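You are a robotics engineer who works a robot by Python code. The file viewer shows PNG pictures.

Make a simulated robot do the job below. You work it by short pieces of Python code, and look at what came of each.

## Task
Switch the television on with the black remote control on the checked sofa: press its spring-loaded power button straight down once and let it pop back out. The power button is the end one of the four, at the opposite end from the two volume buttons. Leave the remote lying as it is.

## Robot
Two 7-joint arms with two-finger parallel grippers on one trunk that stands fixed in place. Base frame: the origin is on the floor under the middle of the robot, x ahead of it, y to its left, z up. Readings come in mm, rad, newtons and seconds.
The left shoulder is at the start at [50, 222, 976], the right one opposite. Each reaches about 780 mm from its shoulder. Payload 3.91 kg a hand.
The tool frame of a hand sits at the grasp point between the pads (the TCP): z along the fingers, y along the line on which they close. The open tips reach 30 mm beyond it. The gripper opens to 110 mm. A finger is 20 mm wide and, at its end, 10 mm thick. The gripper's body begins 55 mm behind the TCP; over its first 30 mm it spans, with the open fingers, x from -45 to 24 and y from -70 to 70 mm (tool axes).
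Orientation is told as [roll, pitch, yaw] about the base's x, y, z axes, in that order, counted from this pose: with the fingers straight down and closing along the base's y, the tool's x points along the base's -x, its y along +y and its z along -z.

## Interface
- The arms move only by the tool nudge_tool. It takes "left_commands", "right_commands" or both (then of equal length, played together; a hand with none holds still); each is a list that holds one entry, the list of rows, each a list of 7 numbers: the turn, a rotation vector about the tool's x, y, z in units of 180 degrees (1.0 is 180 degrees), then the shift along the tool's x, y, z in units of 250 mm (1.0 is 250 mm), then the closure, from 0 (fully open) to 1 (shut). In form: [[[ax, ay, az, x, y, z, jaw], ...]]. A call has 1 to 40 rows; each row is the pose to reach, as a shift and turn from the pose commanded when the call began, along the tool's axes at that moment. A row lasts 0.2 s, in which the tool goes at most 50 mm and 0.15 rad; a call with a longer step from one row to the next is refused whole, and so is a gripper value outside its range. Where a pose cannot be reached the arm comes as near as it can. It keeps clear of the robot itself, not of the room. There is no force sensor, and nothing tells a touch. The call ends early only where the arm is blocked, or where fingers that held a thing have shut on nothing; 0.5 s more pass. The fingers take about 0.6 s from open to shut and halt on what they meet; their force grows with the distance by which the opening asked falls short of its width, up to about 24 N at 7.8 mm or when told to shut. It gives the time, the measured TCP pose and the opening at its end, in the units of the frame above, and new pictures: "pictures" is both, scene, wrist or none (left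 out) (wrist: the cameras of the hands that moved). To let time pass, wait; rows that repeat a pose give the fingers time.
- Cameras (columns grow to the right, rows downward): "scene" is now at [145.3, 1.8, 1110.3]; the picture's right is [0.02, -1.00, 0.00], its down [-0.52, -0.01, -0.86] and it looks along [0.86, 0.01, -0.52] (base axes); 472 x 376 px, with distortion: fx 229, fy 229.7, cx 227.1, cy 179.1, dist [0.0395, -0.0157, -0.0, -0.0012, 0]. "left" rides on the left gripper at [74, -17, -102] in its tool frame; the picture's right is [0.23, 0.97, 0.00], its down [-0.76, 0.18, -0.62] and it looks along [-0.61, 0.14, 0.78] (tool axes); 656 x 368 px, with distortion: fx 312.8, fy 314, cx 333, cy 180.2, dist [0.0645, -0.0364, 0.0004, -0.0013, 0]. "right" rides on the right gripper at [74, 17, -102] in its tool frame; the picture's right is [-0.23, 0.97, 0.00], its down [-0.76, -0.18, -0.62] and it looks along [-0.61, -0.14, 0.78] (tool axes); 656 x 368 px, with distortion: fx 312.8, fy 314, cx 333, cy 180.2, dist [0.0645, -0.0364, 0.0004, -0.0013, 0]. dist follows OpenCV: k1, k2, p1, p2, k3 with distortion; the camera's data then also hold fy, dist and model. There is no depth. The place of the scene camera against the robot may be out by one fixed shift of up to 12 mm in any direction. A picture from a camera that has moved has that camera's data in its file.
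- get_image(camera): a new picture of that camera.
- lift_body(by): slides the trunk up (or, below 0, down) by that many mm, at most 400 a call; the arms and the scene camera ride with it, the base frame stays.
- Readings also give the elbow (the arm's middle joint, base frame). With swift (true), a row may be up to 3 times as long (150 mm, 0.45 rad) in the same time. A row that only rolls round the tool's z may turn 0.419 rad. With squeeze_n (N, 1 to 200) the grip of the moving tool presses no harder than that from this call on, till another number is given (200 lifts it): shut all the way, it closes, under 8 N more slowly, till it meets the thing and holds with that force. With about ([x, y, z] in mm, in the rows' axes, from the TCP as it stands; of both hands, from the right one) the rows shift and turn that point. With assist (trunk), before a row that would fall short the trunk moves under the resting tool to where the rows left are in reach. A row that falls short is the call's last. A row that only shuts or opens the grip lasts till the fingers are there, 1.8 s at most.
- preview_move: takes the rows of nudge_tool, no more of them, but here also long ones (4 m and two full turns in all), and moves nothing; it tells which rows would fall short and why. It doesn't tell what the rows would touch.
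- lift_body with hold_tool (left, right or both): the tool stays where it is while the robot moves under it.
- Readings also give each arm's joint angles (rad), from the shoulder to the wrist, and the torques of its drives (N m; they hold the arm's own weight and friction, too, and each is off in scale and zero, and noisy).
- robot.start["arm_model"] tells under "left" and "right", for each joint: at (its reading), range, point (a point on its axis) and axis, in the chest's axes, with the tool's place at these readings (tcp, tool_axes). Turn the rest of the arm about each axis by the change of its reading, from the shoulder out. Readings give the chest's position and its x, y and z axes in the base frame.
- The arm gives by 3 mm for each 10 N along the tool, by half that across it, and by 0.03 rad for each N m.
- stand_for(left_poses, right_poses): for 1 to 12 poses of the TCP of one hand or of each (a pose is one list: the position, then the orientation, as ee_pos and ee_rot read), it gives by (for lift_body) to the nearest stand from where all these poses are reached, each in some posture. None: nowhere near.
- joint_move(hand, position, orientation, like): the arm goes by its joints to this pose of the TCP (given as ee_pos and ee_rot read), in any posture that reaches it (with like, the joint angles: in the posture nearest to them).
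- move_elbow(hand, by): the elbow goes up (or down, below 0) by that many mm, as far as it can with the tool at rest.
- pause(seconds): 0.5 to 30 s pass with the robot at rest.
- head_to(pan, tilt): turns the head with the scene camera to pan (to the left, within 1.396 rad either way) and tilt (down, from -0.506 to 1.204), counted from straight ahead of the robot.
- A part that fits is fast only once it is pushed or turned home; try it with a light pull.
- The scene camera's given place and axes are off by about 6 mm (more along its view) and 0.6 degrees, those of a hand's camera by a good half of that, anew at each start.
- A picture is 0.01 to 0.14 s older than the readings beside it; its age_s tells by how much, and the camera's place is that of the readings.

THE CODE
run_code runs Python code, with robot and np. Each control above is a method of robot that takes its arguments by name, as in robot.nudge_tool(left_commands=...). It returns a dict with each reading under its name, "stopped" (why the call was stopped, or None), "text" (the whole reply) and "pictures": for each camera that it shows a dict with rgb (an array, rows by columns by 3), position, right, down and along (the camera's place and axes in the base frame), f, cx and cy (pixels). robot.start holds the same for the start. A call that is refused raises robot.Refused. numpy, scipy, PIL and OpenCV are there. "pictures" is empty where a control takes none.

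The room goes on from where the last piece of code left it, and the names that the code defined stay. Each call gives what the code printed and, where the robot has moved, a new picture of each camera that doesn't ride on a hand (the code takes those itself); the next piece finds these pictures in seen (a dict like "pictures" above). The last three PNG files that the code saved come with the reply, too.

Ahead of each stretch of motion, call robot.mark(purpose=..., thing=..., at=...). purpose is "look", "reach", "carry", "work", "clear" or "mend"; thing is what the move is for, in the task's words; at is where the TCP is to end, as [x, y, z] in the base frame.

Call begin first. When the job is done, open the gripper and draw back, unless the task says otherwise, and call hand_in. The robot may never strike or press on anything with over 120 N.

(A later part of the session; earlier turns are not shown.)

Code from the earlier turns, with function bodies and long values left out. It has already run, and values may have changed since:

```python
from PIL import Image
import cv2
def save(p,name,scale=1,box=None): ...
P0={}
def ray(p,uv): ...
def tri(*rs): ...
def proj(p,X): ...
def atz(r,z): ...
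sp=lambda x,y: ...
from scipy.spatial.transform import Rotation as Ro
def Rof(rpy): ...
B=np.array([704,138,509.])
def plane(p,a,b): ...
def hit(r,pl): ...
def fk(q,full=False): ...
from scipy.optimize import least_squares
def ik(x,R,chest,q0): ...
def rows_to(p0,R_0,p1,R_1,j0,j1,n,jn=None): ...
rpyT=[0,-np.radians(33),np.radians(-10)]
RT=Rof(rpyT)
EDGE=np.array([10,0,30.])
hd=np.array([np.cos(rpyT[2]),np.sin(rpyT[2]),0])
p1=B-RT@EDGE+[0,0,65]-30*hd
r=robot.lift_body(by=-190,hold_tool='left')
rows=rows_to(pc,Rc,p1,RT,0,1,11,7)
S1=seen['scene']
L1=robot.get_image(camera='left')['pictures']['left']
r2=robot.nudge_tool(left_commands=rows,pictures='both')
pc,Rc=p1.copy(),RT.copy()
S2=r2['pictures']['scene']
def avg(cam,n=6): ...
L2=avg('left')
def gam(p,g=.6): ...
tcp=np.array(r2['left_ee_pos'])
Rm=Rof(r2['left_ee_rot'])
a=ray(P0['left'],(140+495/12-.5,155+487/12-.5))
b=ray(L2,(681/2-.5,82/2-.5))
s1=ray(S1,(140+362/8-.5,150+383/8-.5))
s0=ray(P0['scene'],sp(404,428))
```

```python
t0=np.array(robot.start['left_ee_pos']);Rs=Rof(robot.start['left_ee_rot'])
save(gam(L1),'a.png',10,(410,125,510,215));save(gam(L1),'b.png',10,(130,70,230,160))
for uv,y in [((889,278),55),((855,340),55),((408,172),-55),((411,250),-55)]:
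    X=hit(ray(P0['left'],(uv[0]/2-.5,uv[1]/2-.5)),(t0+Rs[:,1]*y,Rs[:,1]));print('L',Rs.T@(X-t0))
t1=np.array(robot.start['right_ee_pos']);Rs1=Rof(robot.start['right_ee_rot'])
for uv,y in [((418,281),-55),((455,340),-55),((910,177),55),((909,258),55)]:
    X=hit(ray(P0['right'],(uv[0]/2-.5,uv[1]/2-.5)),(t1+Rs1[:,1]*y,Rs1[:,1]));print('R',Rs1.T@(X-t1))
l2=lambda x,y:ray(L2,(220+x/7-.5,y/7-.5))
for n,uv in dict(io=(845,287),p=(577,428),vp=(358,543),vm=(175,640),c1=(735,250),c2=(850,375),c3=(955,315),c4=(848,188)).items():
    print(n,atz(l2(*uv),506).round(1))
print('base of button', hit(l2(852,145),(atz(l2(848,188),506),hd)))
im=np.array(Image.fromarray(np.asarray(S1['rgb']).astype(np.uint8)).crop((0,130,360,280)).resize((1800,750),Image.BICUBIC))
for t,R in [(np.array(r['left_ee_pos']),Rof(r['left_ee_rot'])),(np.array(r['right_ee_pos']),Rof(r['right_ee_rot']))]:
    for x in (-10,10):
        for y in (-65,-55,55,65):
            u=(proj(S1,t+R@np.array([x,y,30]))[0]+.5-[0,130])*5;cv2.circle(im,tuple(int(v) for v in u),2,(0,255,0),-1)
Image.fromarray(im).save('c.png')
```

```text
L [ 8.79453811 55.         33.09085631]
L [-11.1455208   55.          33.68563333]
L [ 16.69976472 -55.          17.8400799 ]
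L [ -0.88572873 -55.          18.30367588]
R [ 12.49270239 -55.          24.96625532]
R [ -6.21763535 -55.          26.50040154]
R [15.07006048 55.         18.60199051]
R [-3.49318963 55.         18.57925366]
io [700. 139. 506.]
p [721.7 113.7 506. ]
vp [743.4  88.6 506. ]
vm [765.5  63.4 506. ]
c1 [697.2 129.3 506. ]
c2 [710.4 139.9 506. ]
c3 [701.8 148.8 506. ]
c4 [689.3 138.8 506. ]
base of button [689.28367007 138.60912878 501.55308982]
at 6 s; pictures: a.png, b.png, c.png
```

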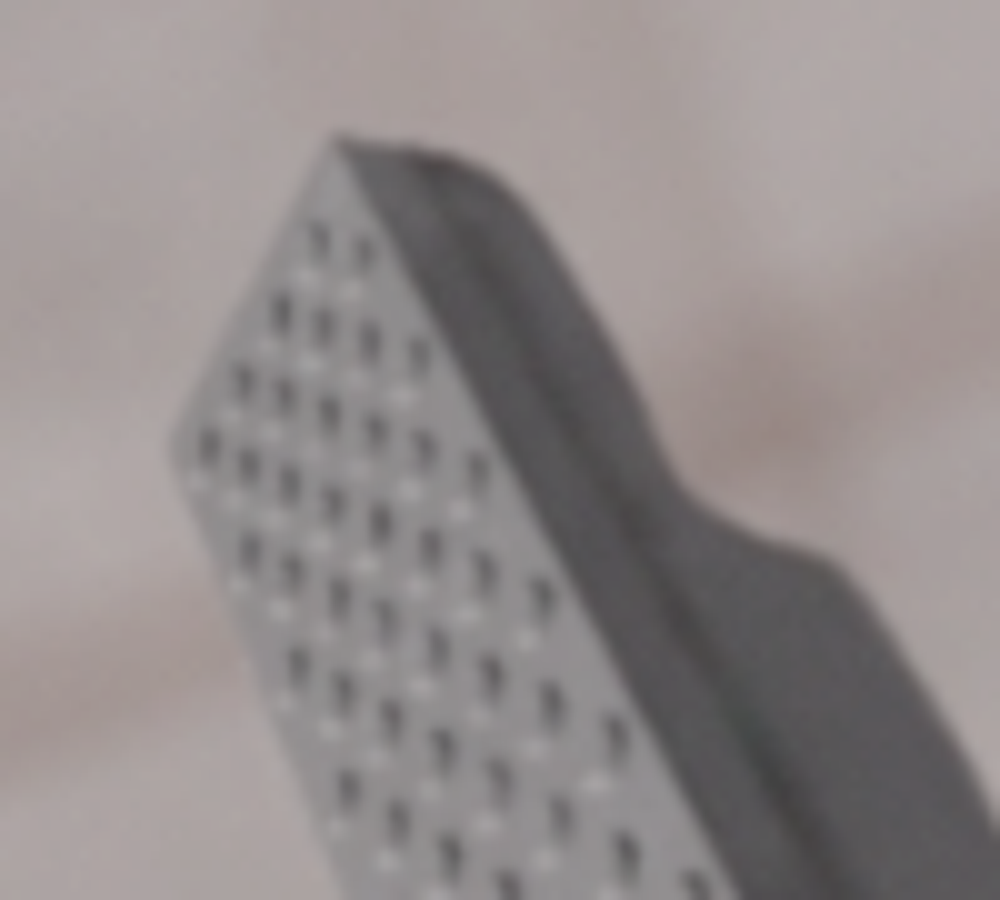

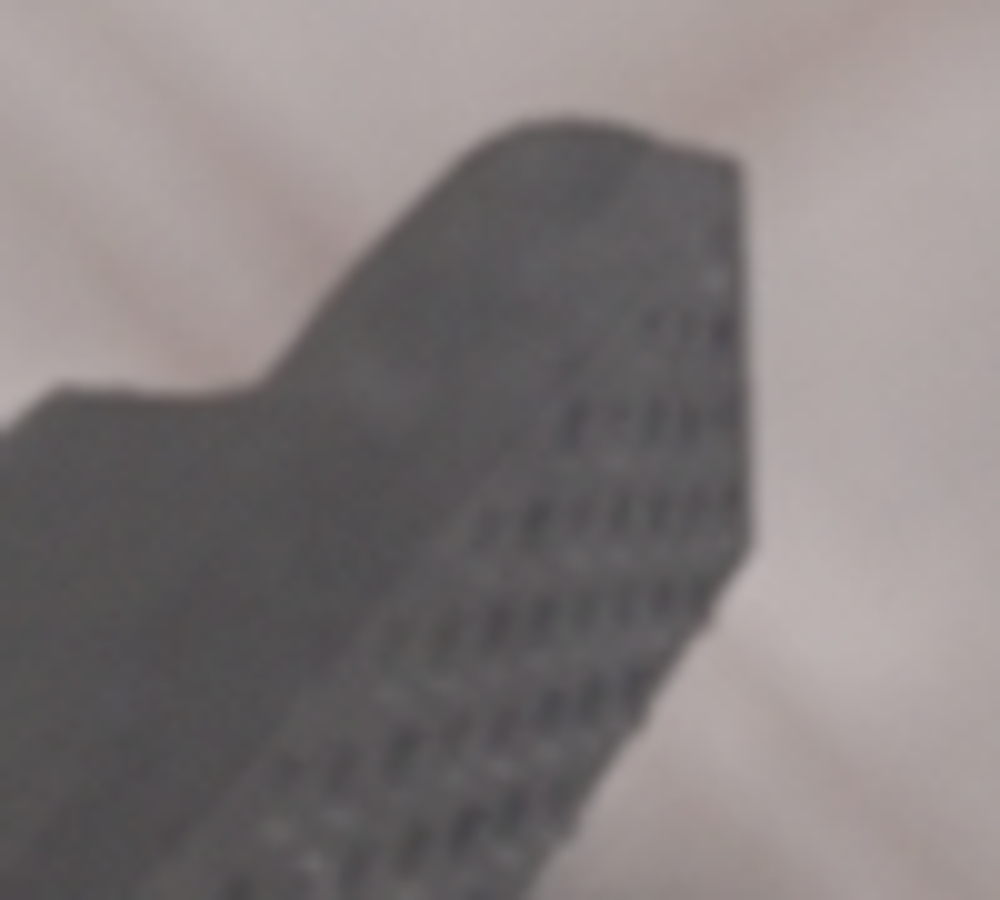

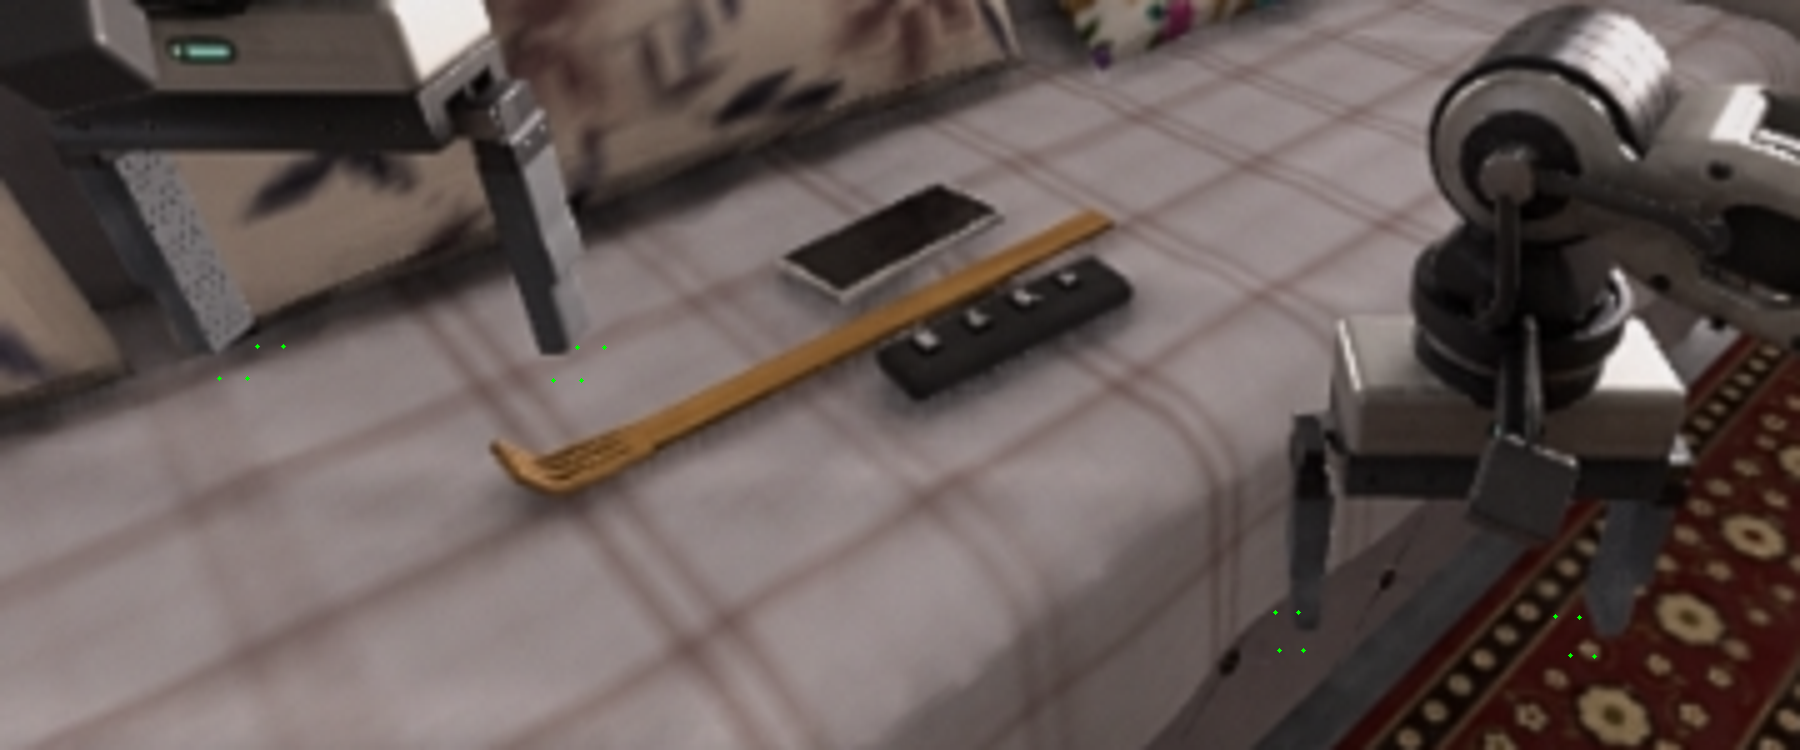

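```python
def corr(p,c):
    M=np.stack([p['right'],p['down'],p['along']],1);q=dict(p)
    q['position']=p['position']+M@c[:3];M2=M@Ro.from_rotvec(c[3:]/1000).as_matrix()
    q['right'],q['down'],q['along']=M2.T;return q
tl1=np.array(r['left_ee_pos']);Rl1=Rof(r['left_ee_rot']);tr1=np.array(r['right_ee_pos']);Rr1=Rof(r['right_ee_rot'])
f10=lambda x0,y0,x,y,s=10:(x0+x/s-.5,y0+y/s-.5)
known=[('l',L1,tl1+Rl1@[10,55,30],f10(410,125,335,130),.7),('l',L1,tl1+Rl1@[-10,55,30],f10(410,125,165,450),.7),
('l',L1,tl1+Rl1@[10,-55,30],f10(130,70,745,160),.7),('l',L1,tl1+Rl1@[-10,-55,30],f10(130,70,757,548),.7),
('l',L2,tcp+Rm@[10,0,30],f10(220,0,772,800,7),.7),
('s',S1,tl1+Rl1@[10,55,30],f10(0,130,219,351,5),.7),('s',S1,tl1+Rl1@[-10,55,30],f10(0,130,254,323,5),.7),
('s',S1,tl1+Rl1@[10,-60,30],f10(0,130,554,354,5),.7),
('s',S1,tr1+Rr1@[10,60,30],f10(0,130,1307,629,5),.7),('s',S1,tr1+Rr1@[10,-60,30],f10(0,130,1610,634,5),.7)]
obs=[('l',P0['left'],0,f10(140,155,495,487,12),.6),('l',L1,0,f10(140,155,490,487,12),.6),('l',L2,0,f10(220,0,843,287,7),.6),
('s',P0['scene'],0,sp(404,428),.5),('s',S1,0,f10(140,150,362,383,8),.5),
('l',L2,1,f10(220,0,570,428,7),.8),('l',L1,1,f10(140,155,228,605,12),1.),('s',P0['scene'],1,sp(475,388),.6),('s',S1,1,f10(140,150,442,349,8),.6)]
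def fit():
    def res(x):
        c={'l':x[:6],'s':x[6:12]};X=x[12:].reshape(-1,3);o=[]
        for k,p,P,uv,s in known:o+=list((proj(corr(p,c[k]),P)[0]-uv)/s)
        for k,p,i,uv,s in obs:o+=list((proj(corr(p,c[k]),X[i])[0]-uv)/s)
        return np.r_[o,x[:3]/2.5,x[3:6]/5,x[6:9]/8,x[9:12]/9]
    s=least_squares(res,np.r_[np.zeros(12),700,139,506,722,114,506])
    C=np.linalg.inv(s.jac.T@s.jac);print(s.x.round(1));print(np.sqrt(np.diag(C)).round(1));print(s.fun.round(1));return s.x
x=fit()
```

```text
[ 2.200e+00 -2.000e-01  2.300e+00 -7.200e+00  3.100e+00 -4.700e+00
 -4.500e+00  1.110e+01  1.700e+01 -4.200e+00  2.800e+00  6.600e+00
  7.089e+02  1.409e+02  5.003e+02  7.325e+02  1.140e+02  4.999e+02]
[0.6 0.5 0.4 3.4 3.3 2.2 2.7 1.8 1.2 3.2 4.5 2.7 2.8 0.5 2.5 3.8 0.9 3. ]
[ 0.4  0.2 -0.4  1.2  1.1 -0.9  0.7  2.3 -1.8 -2.5 -0.2  0.8  0.9 -0.7
 -0.3 -0.3  0.1  0.6 -0.5  0.  -0.3  0.5  0.1  0.2  0.1 -0.3  0.2  0.1
 -0.2 -0.  -0.1 -0.1  0.1  0.1 -0.1 -0.  -0.1 -0.3  0.9 -0.1  0.9 -1.4
  0.6 -0.9 -0.6  1.4  2.1 -0.5  0.3  0.7]
at 6 s; pictures: none, as the robot has not moved
```

```python
np.set_printoptions(suppress=True,linewidth=160)
B=np.array([707,140.5,502.])
p2=B-RT@EDGE+[0,0,18]
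robot.mark(purpose='reach',thing='power button of the black remote control',at=[float(v) for v in p2])
r3=robot.nudge_tool(left_commands=rows_to(pc,Rc,p2,RT,1,1,5),pictures='both');print(r3['text']);pc=p2.copy();print(pc)
L3=avg('left');S3=avg('scene')
save(gam(L3),'l.png',7,(220,20,400,180));save(gam(S3),'s.png',8,(140,150,260,240))
t3=np.array(r3['left_ee_pos']);R3=Rof(r3['left_ee_rot']);print(t3+R3@EDGE)
print((proj(corr(L3,x[:6]),x[12:15])+.5-[220,20])*7)
```

```text
time_s: 7.2
left_ee_pos: [696.3, 142.3, 551.4]
left_ee_rot: [0.003, -0.569, -0.177]
left_finger_gap: 0.3
left_joint angles: [1.314, 0.264, -1.255, 0.805, 1.019, -1.037, 0.38]
left_joint torques: [16.37, 1.24, 4.23, 2.78, -0.31, 0.6, 0.08]
left_elbow: [333.4, 280.6, 721.2]
right_ee_pos: [481.0, -116.7, 559.3]
right_ee_rot: [-0.001, 0.001, 0.001]
right_finger_gap: 110.2
right_joint angles: [1.258, 0.49, -1.246, 1.555, -1.854, 1.733, -2.147]
right_joint torques: [13.49, 0.18, 6.31, 2.72, -0.09, 0.05, -0.09]
right_elbow: [308.3, -346.3, 708.6]
left joints allow a turn about the tool's z of: [3.491, -2.793]
trunk travel left (down, up): [-28.0, 454.0]
chest position: [0.3, 0.4, 786.2]
chest axes: [[1.0, 0.0, 0.0], [0.0, 1.0, 0.0], [0.0, 0.0, 1.0]]
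head pan, tilt: [0.017, 0.543]
[699.16835045 141.88093112 550.60650739]
[703.93415381 141.02589293 520.73900936]
[[825.31513906 420.49768324]]
at 7 s; pictures: scene, l.png, s.png
```

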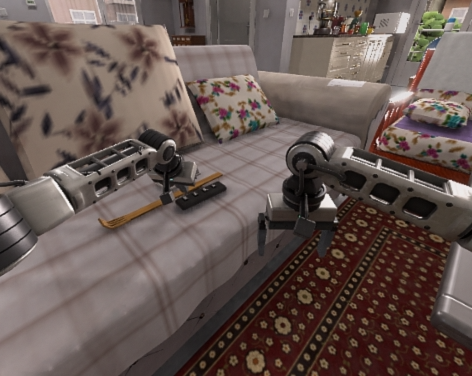

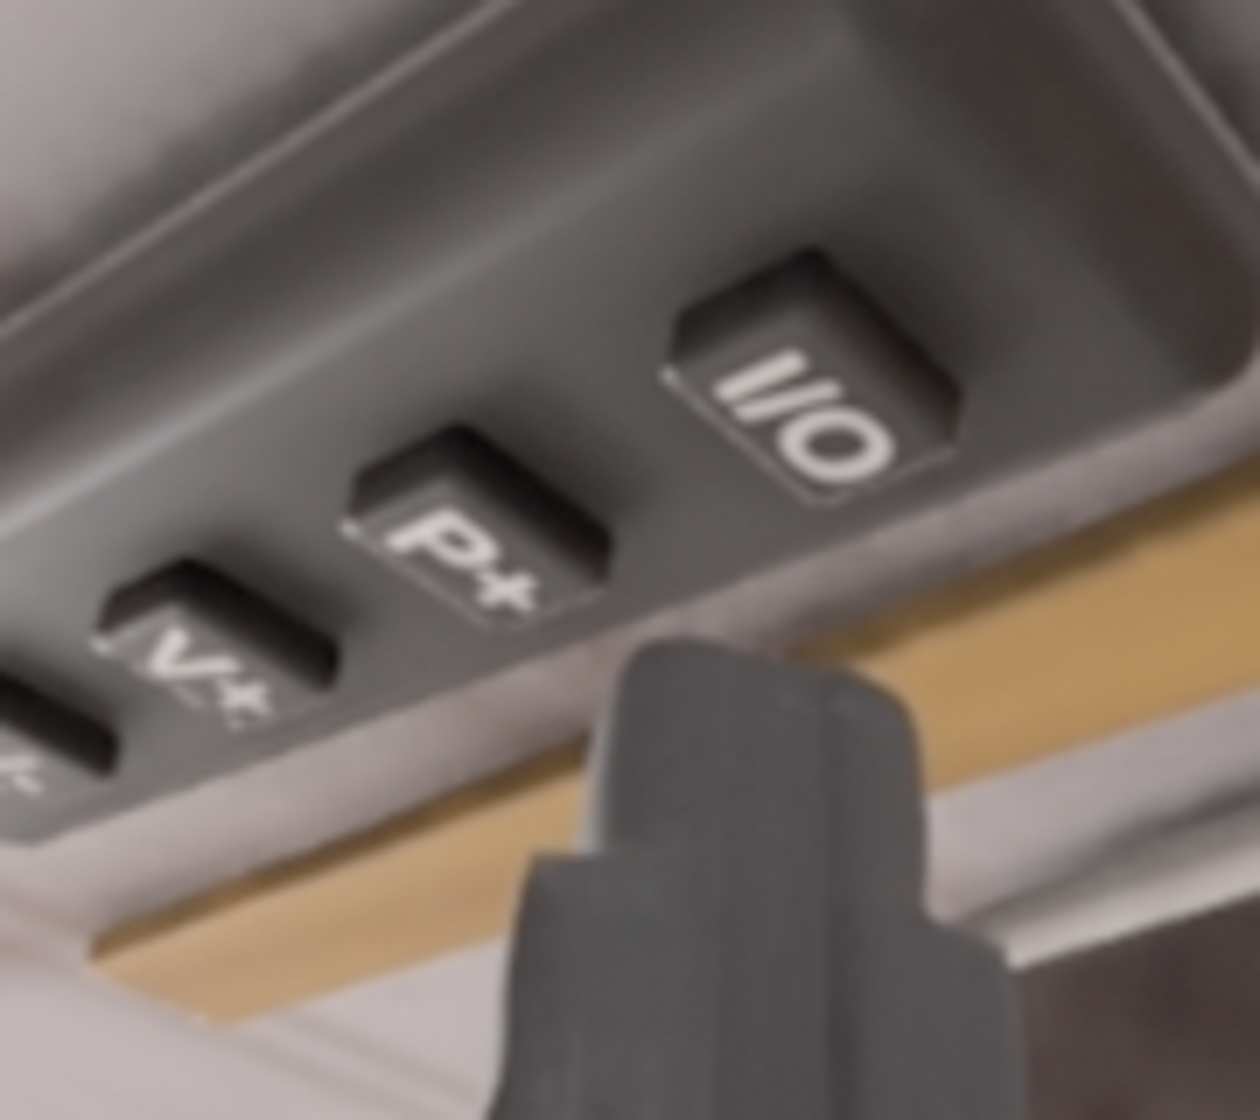

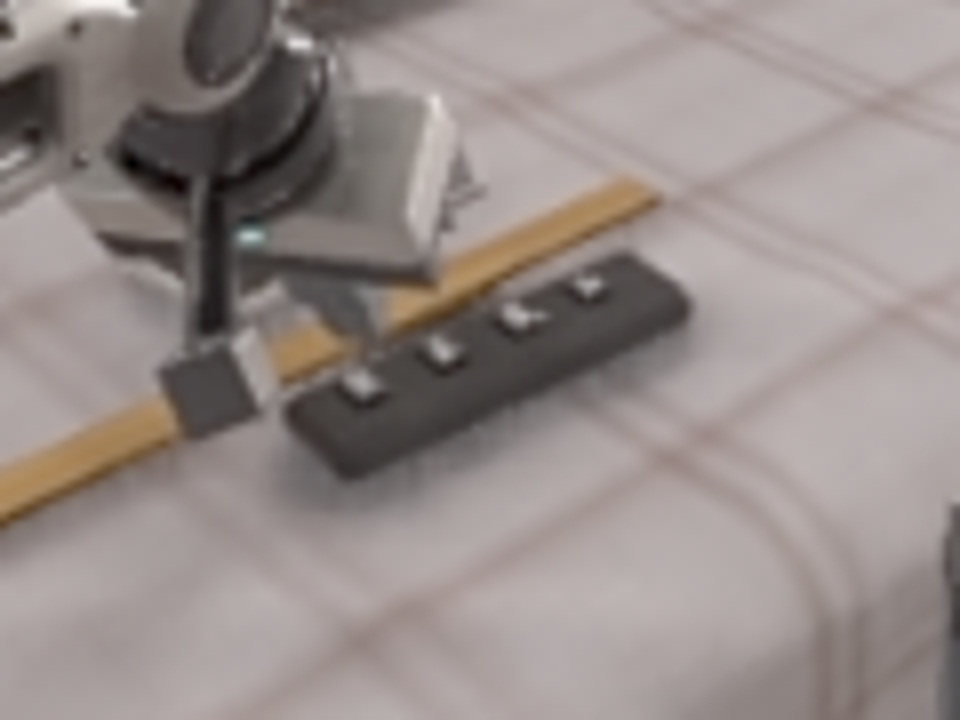

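```python
def cen(p,uv,rad):
    g=np.asarray(p['rgb'],float).mean(2);yy,xx=np.mgrid[:g.shape[0],:g.shape[1]]
    m=(xx-uv[0])**2+(yy-uv[1])**2<rad**2
    w=np.clip(g-np.percentile(g[m],50)-18,0,None)*m
    return (float((w*xx).sum()/w.sum()),float((w*yy).sum()/w.sum()))
c0=cen(P0['left'],f10(140,155,495,487,12),10);c1=cen(L1,f10(140,155,490,487,12),10);c2=cen(L2,f10(220,0,843,287,7),17);c3=cen(L3,f10(220,20,805,415,7),19)
print(c0,f10(140,155,495,487,12),c1,c2,f10(220,0,843,287,7),c3,f10(220,20,805,415,7))
q2=cen(L2,f10(220,0,570,428,7),15);q3=cen(L3,f10(220,20,465,560,7),15)
obs=[('l',P0['left'],0,c0,.6),('l',L1,0,c1,.6),('l',L2,0,c2,.6),('l',L3,0,c3,.6),
('s',P0['scene'],0,sp(404,428),.5),('s',S1,0,f10(140,150,362,383,8),.5),
('l',L2,1,q2,.8),('l',L3,1,q3,.8),('s',P0['scene'],1,sp(475,388),.6),('s',S1,1,f10(140,150,442,349,8),.6)]
x=fit()
print('raw',tri(ray(L2,c2),ray(L3,c3)),tri(ray(L2,q2),ray(L3,q3)))
cl=x[:6]
print('corr',tri(ray(corr(L2,cl),c2),ray(corr(L3,cl),c3)),tri(ray(corr(L1,cl),c1),ray(corr(L3,cl),c3)))
l3=lambda a,b:ray(corr(L3,cl),f10(220,20,a,b,7))
zt=x[14]
cs=[atz(l3(*uv),zt) for uv in [(660,372),(820,508),(958,445),(808,308)]];print(np.round(cs,1),np.mean(cs,0))
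print('base',hit(l3(812,245),(cs[3],hd)))
T3=np.mean([robot.get_image(camera='scene').get('left_joint torques',np.zeros(7)) for _ in range(3)],0);print(T3)
```

```text
(180.8157705356225, 195.46036804770225) (180.75, 195.08333333333334) (180.54796932689578, 195.38687872763418) (340.18929800821394, 40.68803741423925) (339.92857142857144, 40.5) (334.67038617647455, 79.3508955100514) (334.5, 78.78571428571428)
[  3.1   0.4   2.4  -3.   -2.4  -6.2  -5.1  10.5  16.9  -5.4   4.1   6.2 707.5 140.1 501.4 730.3 113.2 500.6]
[0.4 0.5 0.4 3.1 2.6 2.2 2.6 1.8 1.2 3.2 4.3 2.6 2.4 0.3 1.9 3.2 0.7 2.2]
[ 0.5  0.4 -0.2  1.5  1.1 -1.   0.8  2.1 -2.2 -2.6 -0.2  0.8  0.8 -0.7 -0.2 -0.2  0.1  0.5 -0.7 -0.  -0.   0.2  0.1  0.1 -1.9 -0.5  1.4  0.2  0.3  0.  -0.1
 -0.3 -1.  -0.3  0.8  0.3  0.   0.3  0.1 -0.1  1.3  0.2  1.  -0.6 -0.5 -1.2 -0.6  1.3  2.1 -0.6  0.5  0.7]
raw (array([703.69261745, 137.981979  , 502.58889317]), [np.float64(0.7413977407207042), np.float64(0.7413977407207218)]) (array([724.52605875, 111.62626532, 502.79270048]), [np.float64(0.5991489949797634), np.float64(0.5991489949797713)])
corr (array([707.95421081, 140.22917408, 501.01118888]), [np.float64(0.5791884224683126), np.float64(0.5791884224682675)]) (array([708.30779248, 139.66719034, 500.6057706 ]), [np.float64(0.09593139859788383), np.float64(0.09593139859806875)])
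[[704.4 129.7 501.4]
 [717.3 140.9 501.4]
 [708.3 150.2 501.4]
 [696.5 139.6 501.4]] [706.6159177  140.10300318 501.36043329]
base [696.39603694 139.22067626 496.5883367 ]
[0. 0. 0. 0. 0. 0. 0.]
at 7 s; pictures: none, as the robot has not moved
```

```python
def shift_rows(ds,j=1.):
    return [[[0.,0.,0.,*map(float,RT.T@np.array(d,float)/250),j] for d in ds]]
ds=[(1.5,-.5,-4),(3,-1,-10),(3,-1,-15),(3,-1,-18),(3,-1,-20.5),(3,-1,-22.5),(3,-1,-24)]
robot.mark(purpose='work',thing='power button of the black remote control',at=[float(v) for v in t3+ds[-1]])
r4=robot.nudge_tool(left_commands=shift_rows(ds),pictures='both');print(r4['text']);pc=pc+ds[-1];print(pc)
L4=avg('left');S4=avg('scene')
save(gam(L4),'l.png',7,(220,20,400,180));save(gam(S4),'s.png',8,(140,150,260,240))
t4=np.array(r4['left_ee_pos']);R4=Rof(r4['left_ee_rot']);print(t4+R4@EDGE)
print((proj(corr(L4,cl),np.array(cs))+.5-[220,20])*7)
```

```text
time_s: 8.8
left_ee_pos: [701.4, 140.7, 528.5]
left_ee_rot: [0.002, -0.57, -0.178]
left_finger_gap: 0.3
left_joint angles: [1.285, 0.222, -1.251, 0.719, 1.011, -0.979, 0.346]
left_joint torques: [14.3, -0.2, 3.5, 2.06, -0.13, 0.46, 0.02]
left_elbow: [334.1, 266.5, 708.2]
right_ee_pos: [480.8, -116.7, 559.4]
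right_ee_rot: [-0.001, 0.001, 0.001]
right_finger_gap: 110.2
right_joint angles: [1.257, 0.49, -1.246, 1.555, -1.854, 1.733, -2.147]
right_joint torques: [13.76, -0.21, 6.58, 2.44, -0.17, -0.03, -0.16]
right_elbow: [308.3, -346.3, 708.6]
left joints allow a turn about the tool's z of: [3.316, -2.793]
trunk travel left (down, up): [-28.0, 454.0]
chest position: [0.1, 0.4, 786.3]
chest axes: [[1.0, 0.0, 0.0005], [0.0, 1.0, 0.0001], [-0.0005, -0.0001, 1.0]]
head pan, tilt: [0.017, 0.543]
[702.16835045 140.88093112 526.60650739]
[709.05777661 139.38329815 497.84670077]
[[625.23532333 654.99962452]
 [799.17159993 776.40464809]
 [946.1557695  726.4030124 ]
 [783.12963025 603.6716393 ]]
at 9 s; pictures: scene, l.png, s.png
```

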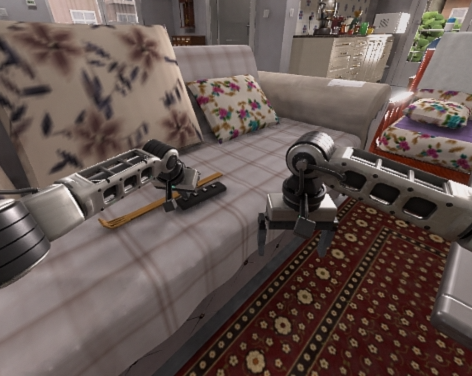

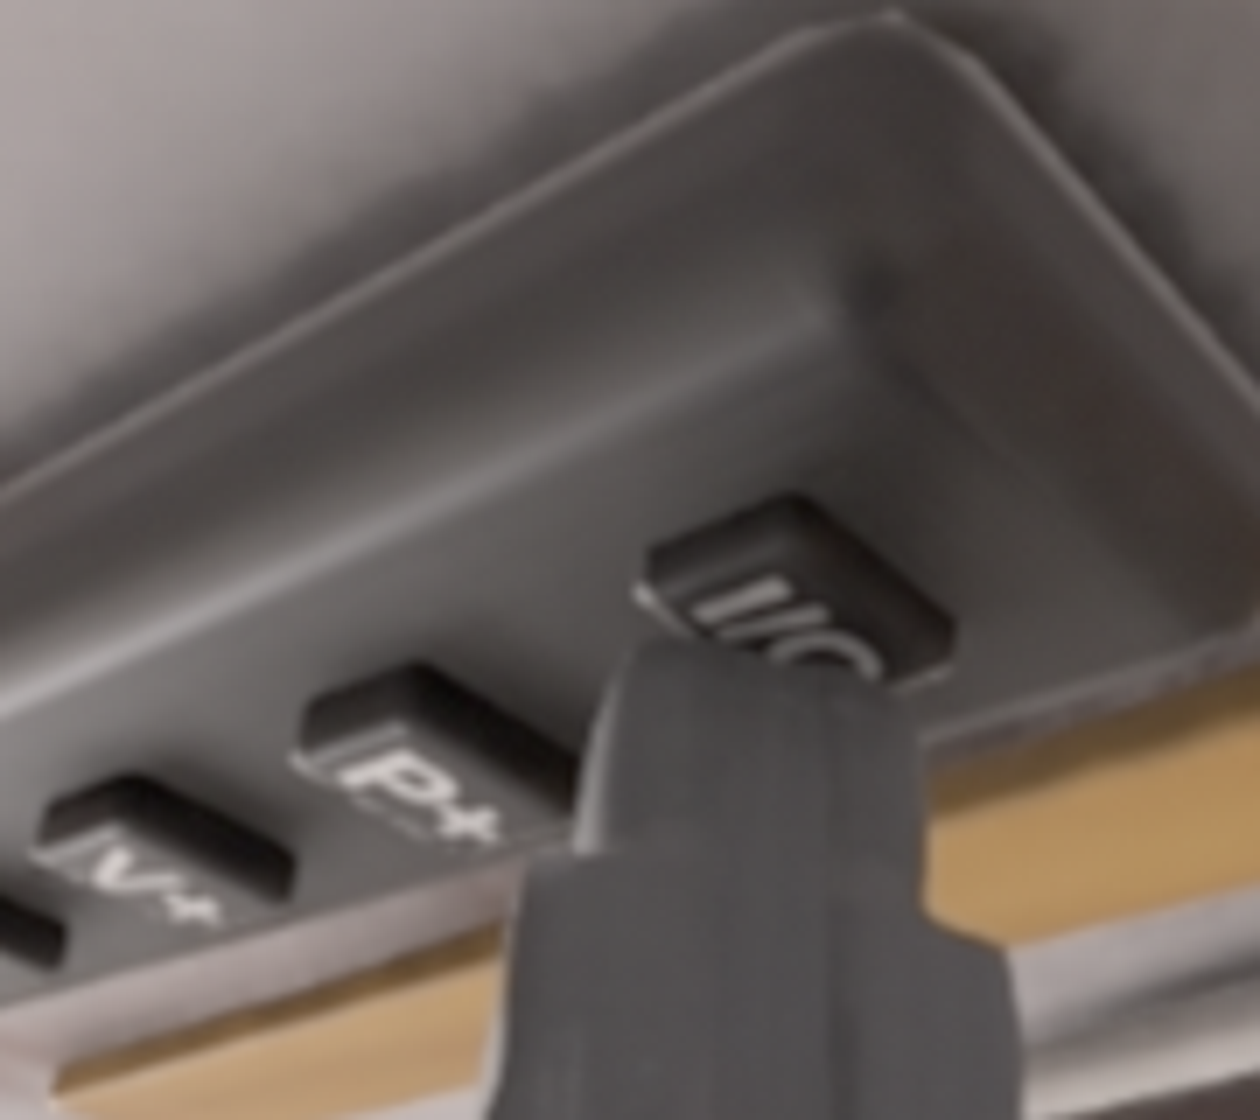

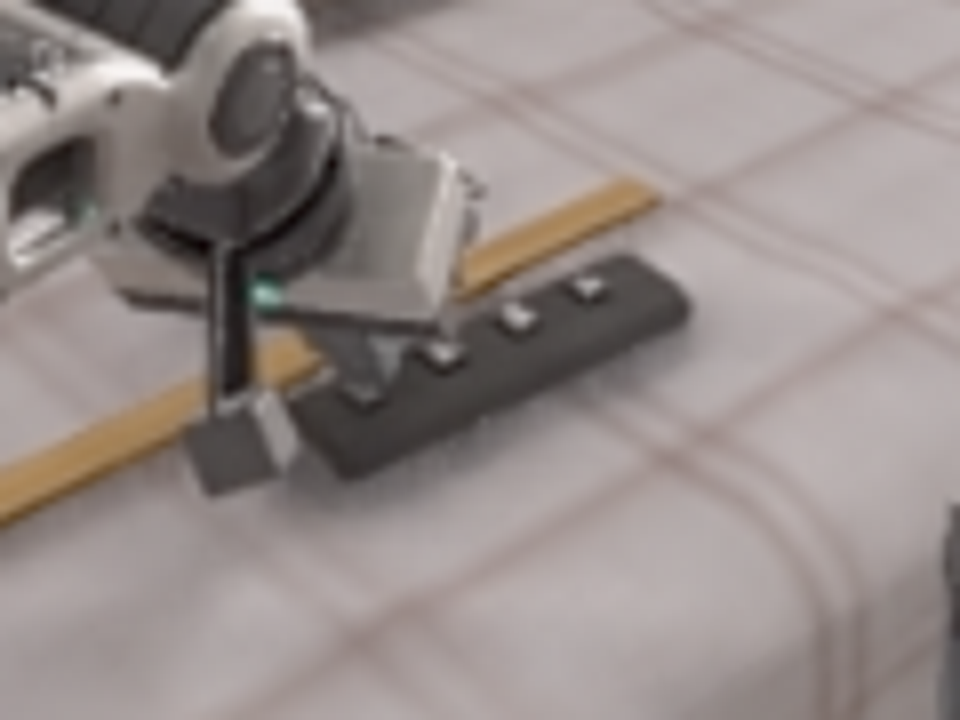

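```python
base=hit(l3(812,245),(cs[3],hd));pcn=atz(l3(345,527),zt);ioc=atz(l3(668,375),zt)
pb=atz(l3(460,421),base[2])
print((proj(corr(L4,cl),np.array([base,pcn,ioc,pb]))+.5-[220,20])*7)
save(gam(L4,.5),'l.png',12,(255,70,365,150));save(gam(L3,.5),'l3.png',12,(255,40,365,120))
```

```text
[[787.70868755 532.63953391]
 [293.71929361 779.23212693]
 [633.88982241 657.81672056]
 [414.82669745 677.34613532]]
at 9 s; pictures: l.png, l3.png
```

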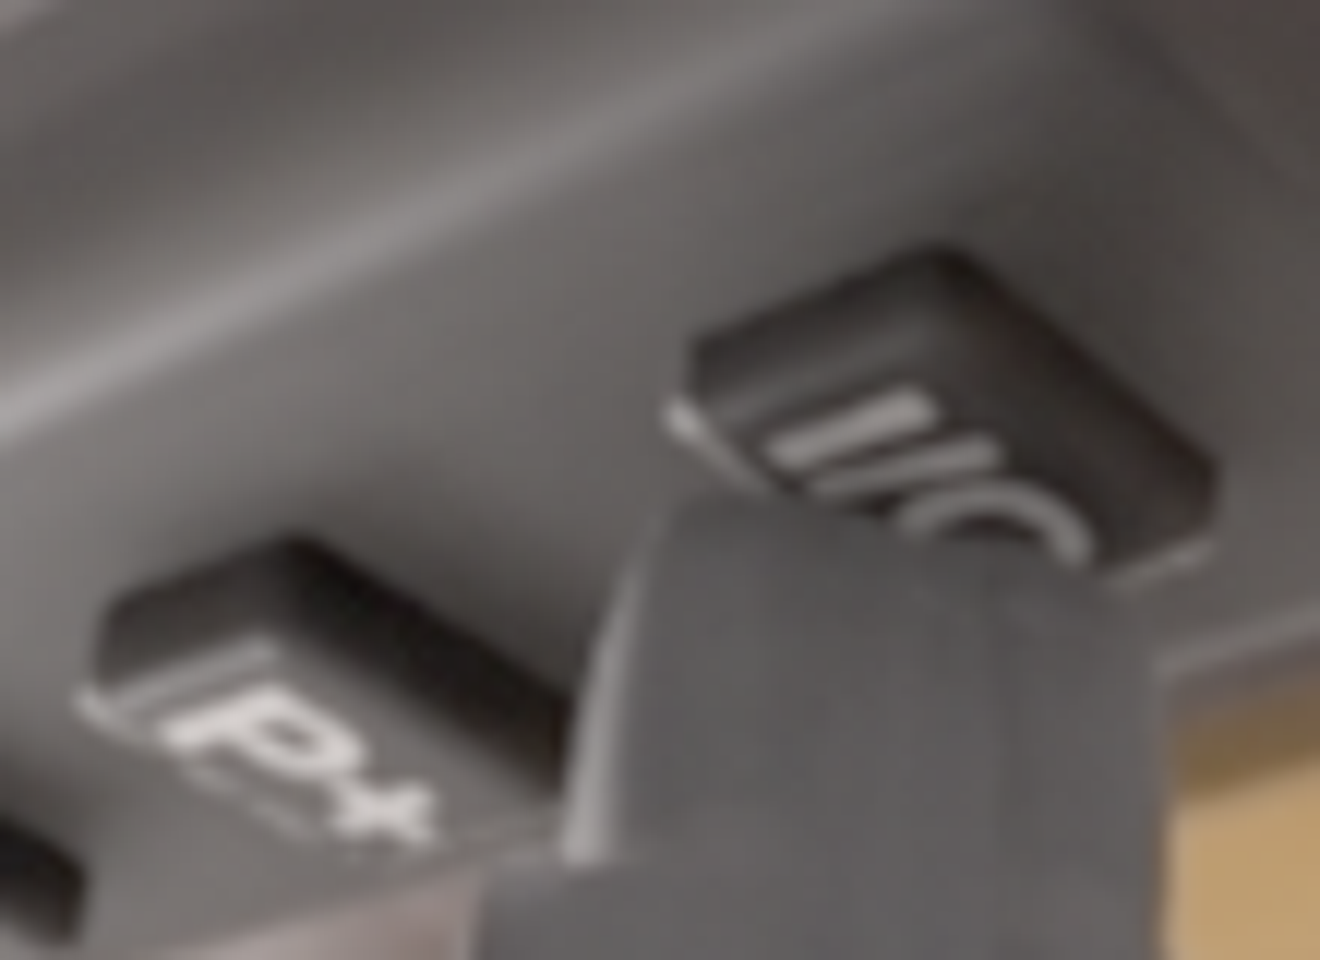

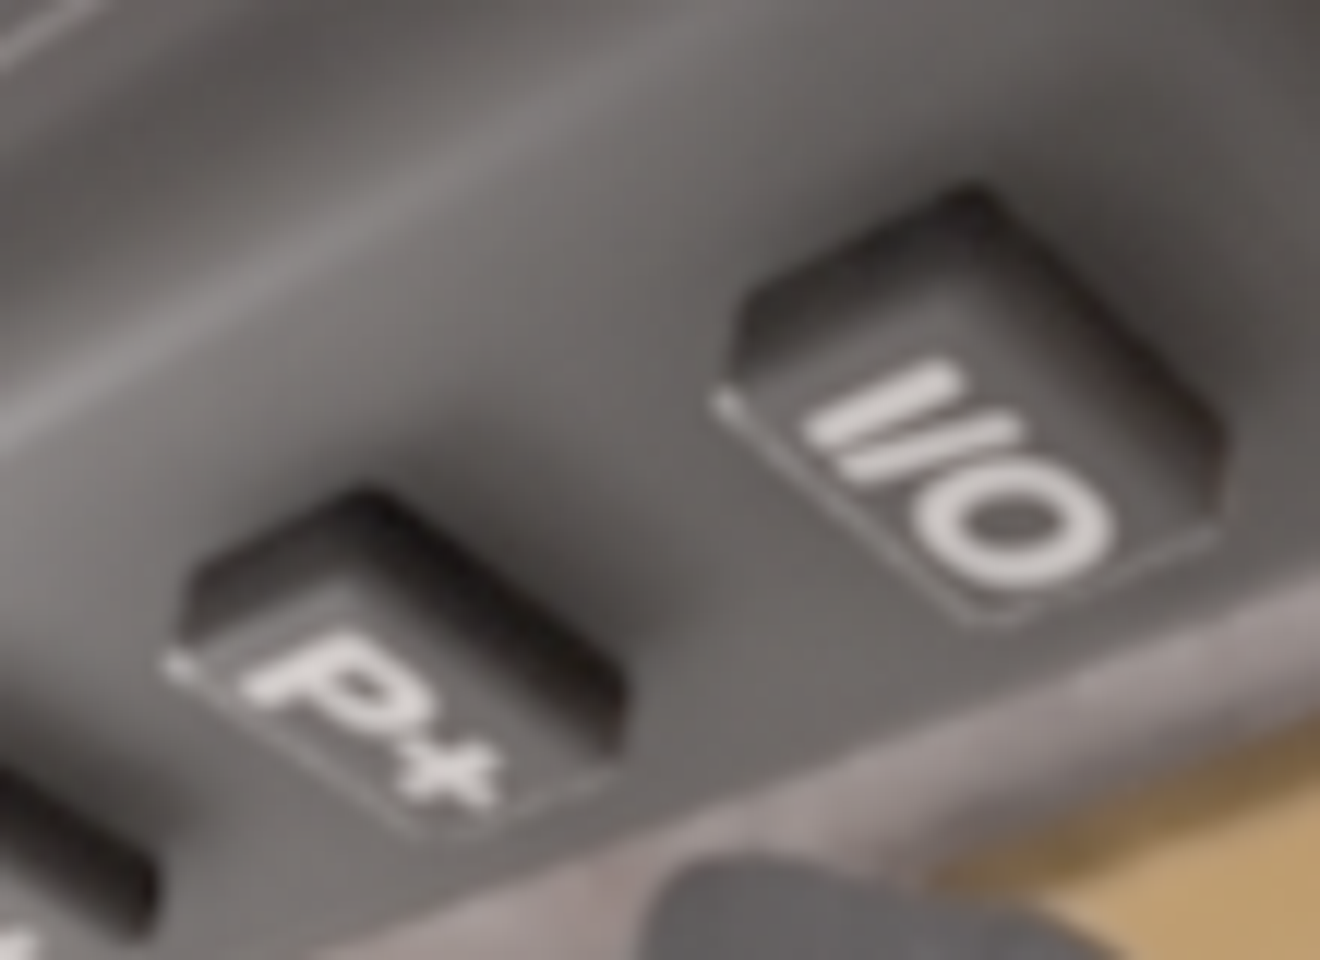

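```python
ds=[(-.3,0,-1.3),(-.5,0,-2.5)]
robot.mark(purpose='work',thing='power button of the black remote control',at=[float(v) for v in t4+ds[-1]])
r5=robot.nudge_tool(left_commands=shift_rows(ds),pictures='both');print(r5['text']);pc=pc+ds[-1];print(pc)
L5=avg('left');S5=avg('scene')
save(gam(L5),'l.png',7,(220,20,400,180));save(gam(L5,.5),'l5.png',12,(255,70,365,150))
t5=np.array(r5['left_ee_pos']);R5=Rof(r5['left_ee_rot']);print(t5+R5@EDGE)
```

```text
time_s: 9.4
left_ee_pos: [701.3, 140.7, 528.4]
left_ee_rot: [0.004, -0.575, -0.178]
left_finger_gap: 0.3
left_joint angles: [1.283, 0.225, -1.251, 0.726, 1.007, -0.976, 0.351]
left_joint torques: [11.92, 0.25, 2.85, 2.4, 0.27, -0.11, 0.08]
left_elbow: [334.1, 270.2, 710.0]
right_ee_pos: [480.8, -116.7, 559.4]
right_ee_rot: [-0.001, 0.001, 0.001]
right_finger_gap: 110.2
right_joint angles: [1.257, 0.49, -1.246, 1.555, -1.854, 1.731, -2.147]
right_joint torques: [14.07, 0.25, 6.55, 2.67, -0.15, -0.01, -0.14]
right_elbow: [308.3, -346.3, 708.6]
left joints allow a turn about the tool's z of: [3.316, -2.793]
trunk travel left (down, up): [-28.0, 454.0]
chest position: [-0.0, 0.4, 786.3]
chest axes: [[1.0, 0.0, 0.0007], [0.0, 1.0, 0.0001], [-0.0007, -0.0001, 1.0]]
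head pan, tilt: [0.017, 0.543]
[701.66835045 140.88093112 524.10650739]
[709.11905255 139.4152469  497.78608443]
at 9 s; pictures: scene, l.png, l5.png
```

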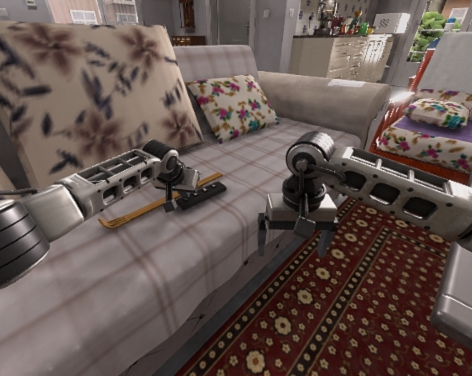

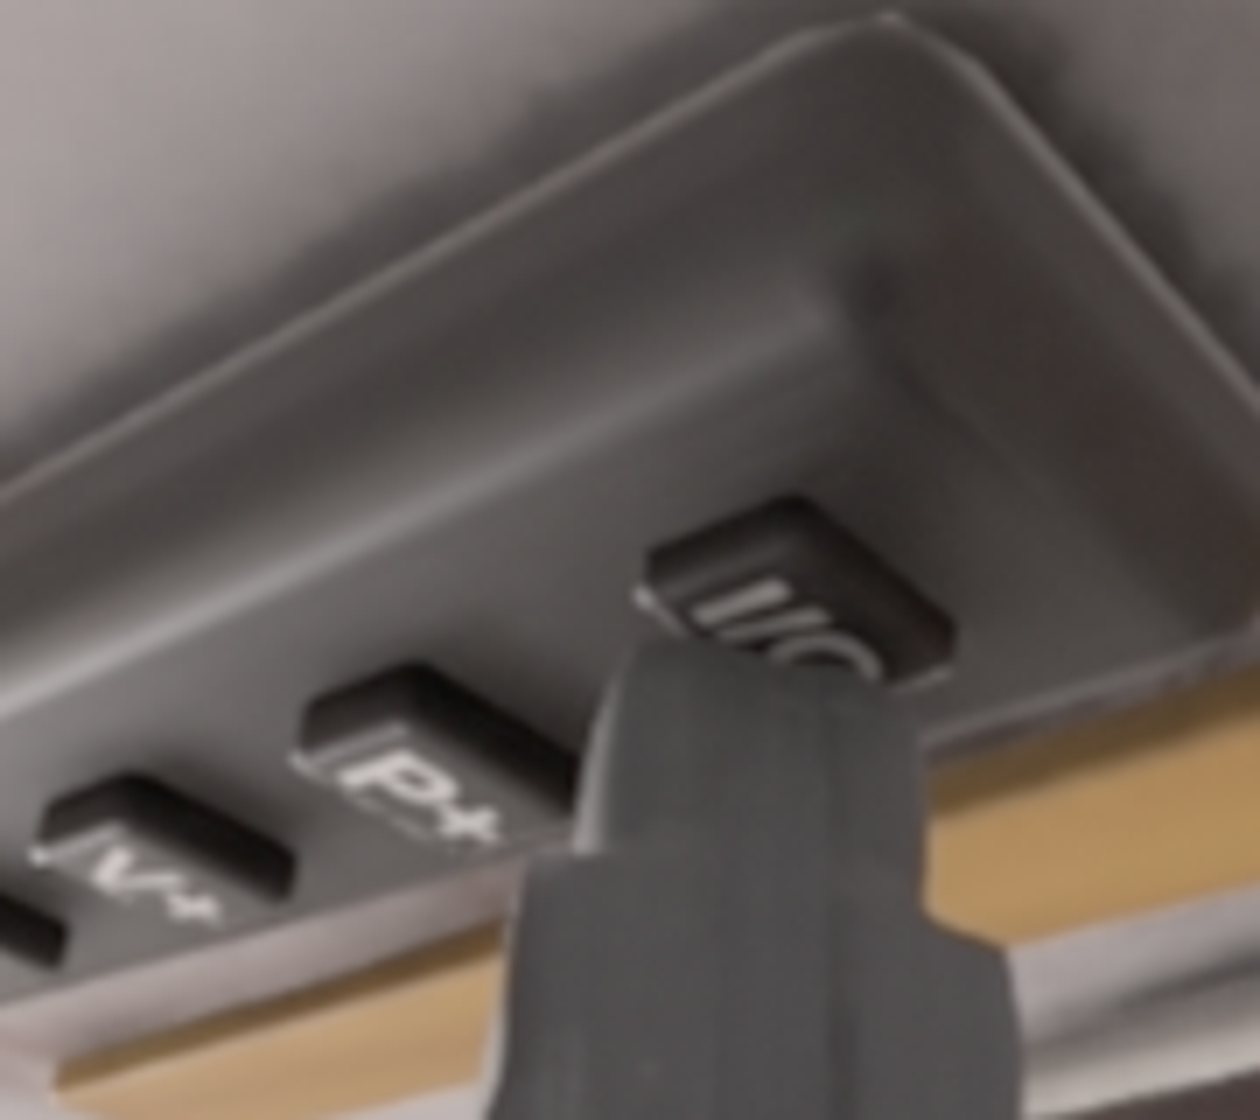

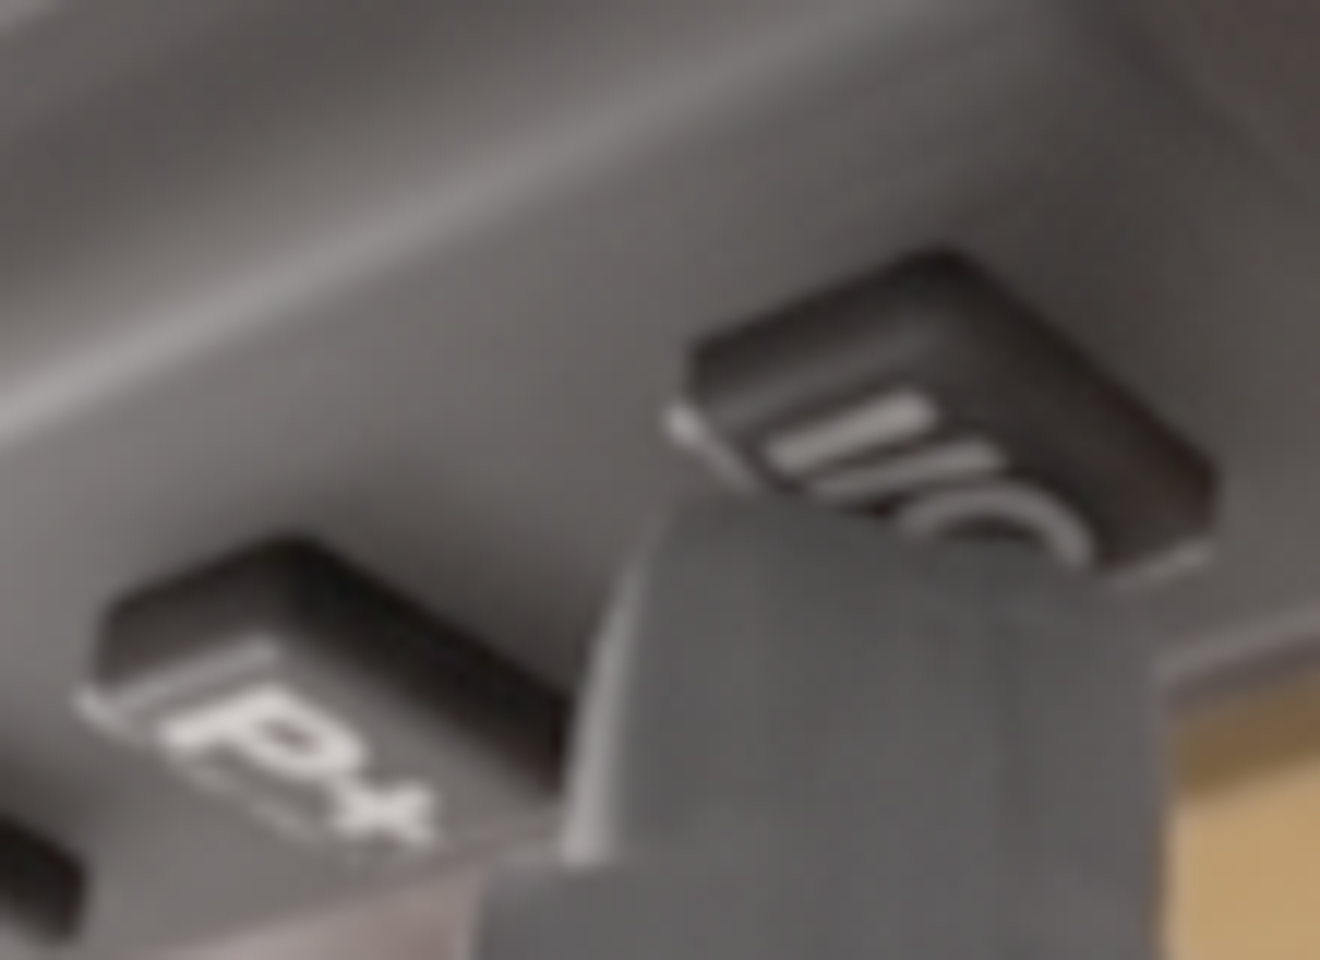

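```python
path=[(0,5,1),(0,14,1),(2,28,1),(10,46,1),(24,64,.8),(42,80,.55),(58,91,.3),(70,98,.1),(75,100,0)]
rows=[[[0.,0.,0.,*map(float,RT.T@(-b*hd+[0,0,u])/250),float(j)] for b,u,j in path]]
pe=pc-75*hd+[0,0,100]
robot.mark(purpose='clear',thing='power button of the black remote control',at=[float(v) for v in pe])
r6=robot.nudge_tool(left_commands=rows,pictures='both');print(r6['text'])
L6=avg('left');S6=avg('scene')
save(gam(L6),'l.png',7,(220,0,400,160));save(gam(S6),'s.png',8,(140,150,260,240))
print((proj(corr(L6,cl),np.array([x[12:15],x[15:18]]))+.5-[220,0])*7)
```

```text
time_s: 11.4
left_ee_pos: [625.9, 153.4, 624.4]
left_ee_rot: [0.007, -0.577, -0.176]
left_finger_gap: 109.7
left_joint angles: [1.382, 0.548, -1.276, 1.388, 1.026, -1.265, 0.651]
left_joint torques: [15.12, 0.39, 5.91, 1.8, -0.24, 0.53, 0.0]
left_elbow: [310.4, 359.0, 743.6]
right_ee_pos: [480.9, -116.8, 559.0]
right_ee_rot: [-0.001, 0.001, 0.001]
right_finger_gap: 110.2
right_joint angles: [1.258, 0.49, -1.246, 1.555, -1.852, 1.733, -2.147]
right_joint torques: [14.06, -0.47, 6.46, 3.3, -0.11, 0.1, -0.15]
right_elbow: [308.3, -346.3, 708.6]
left joints allow a turn about the tool's z of: [3.665, -3.316]
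trunk travel left (down, up): [-28.0, 454.0]
chest position: [-0.4, 0.0, 784.7]
chest axes: [[1.0, 0.0, 0.0001], [0.0, 1.0, 0.0001], [-0.0001, -0.0001, 1.0]]
head pan, tilt: [0.017, 0.543]
[[775.30534357 380.24602559]
 [550.38912627 482.61035404]]
at 11 s; pictures: scene, l.png, s.png
```

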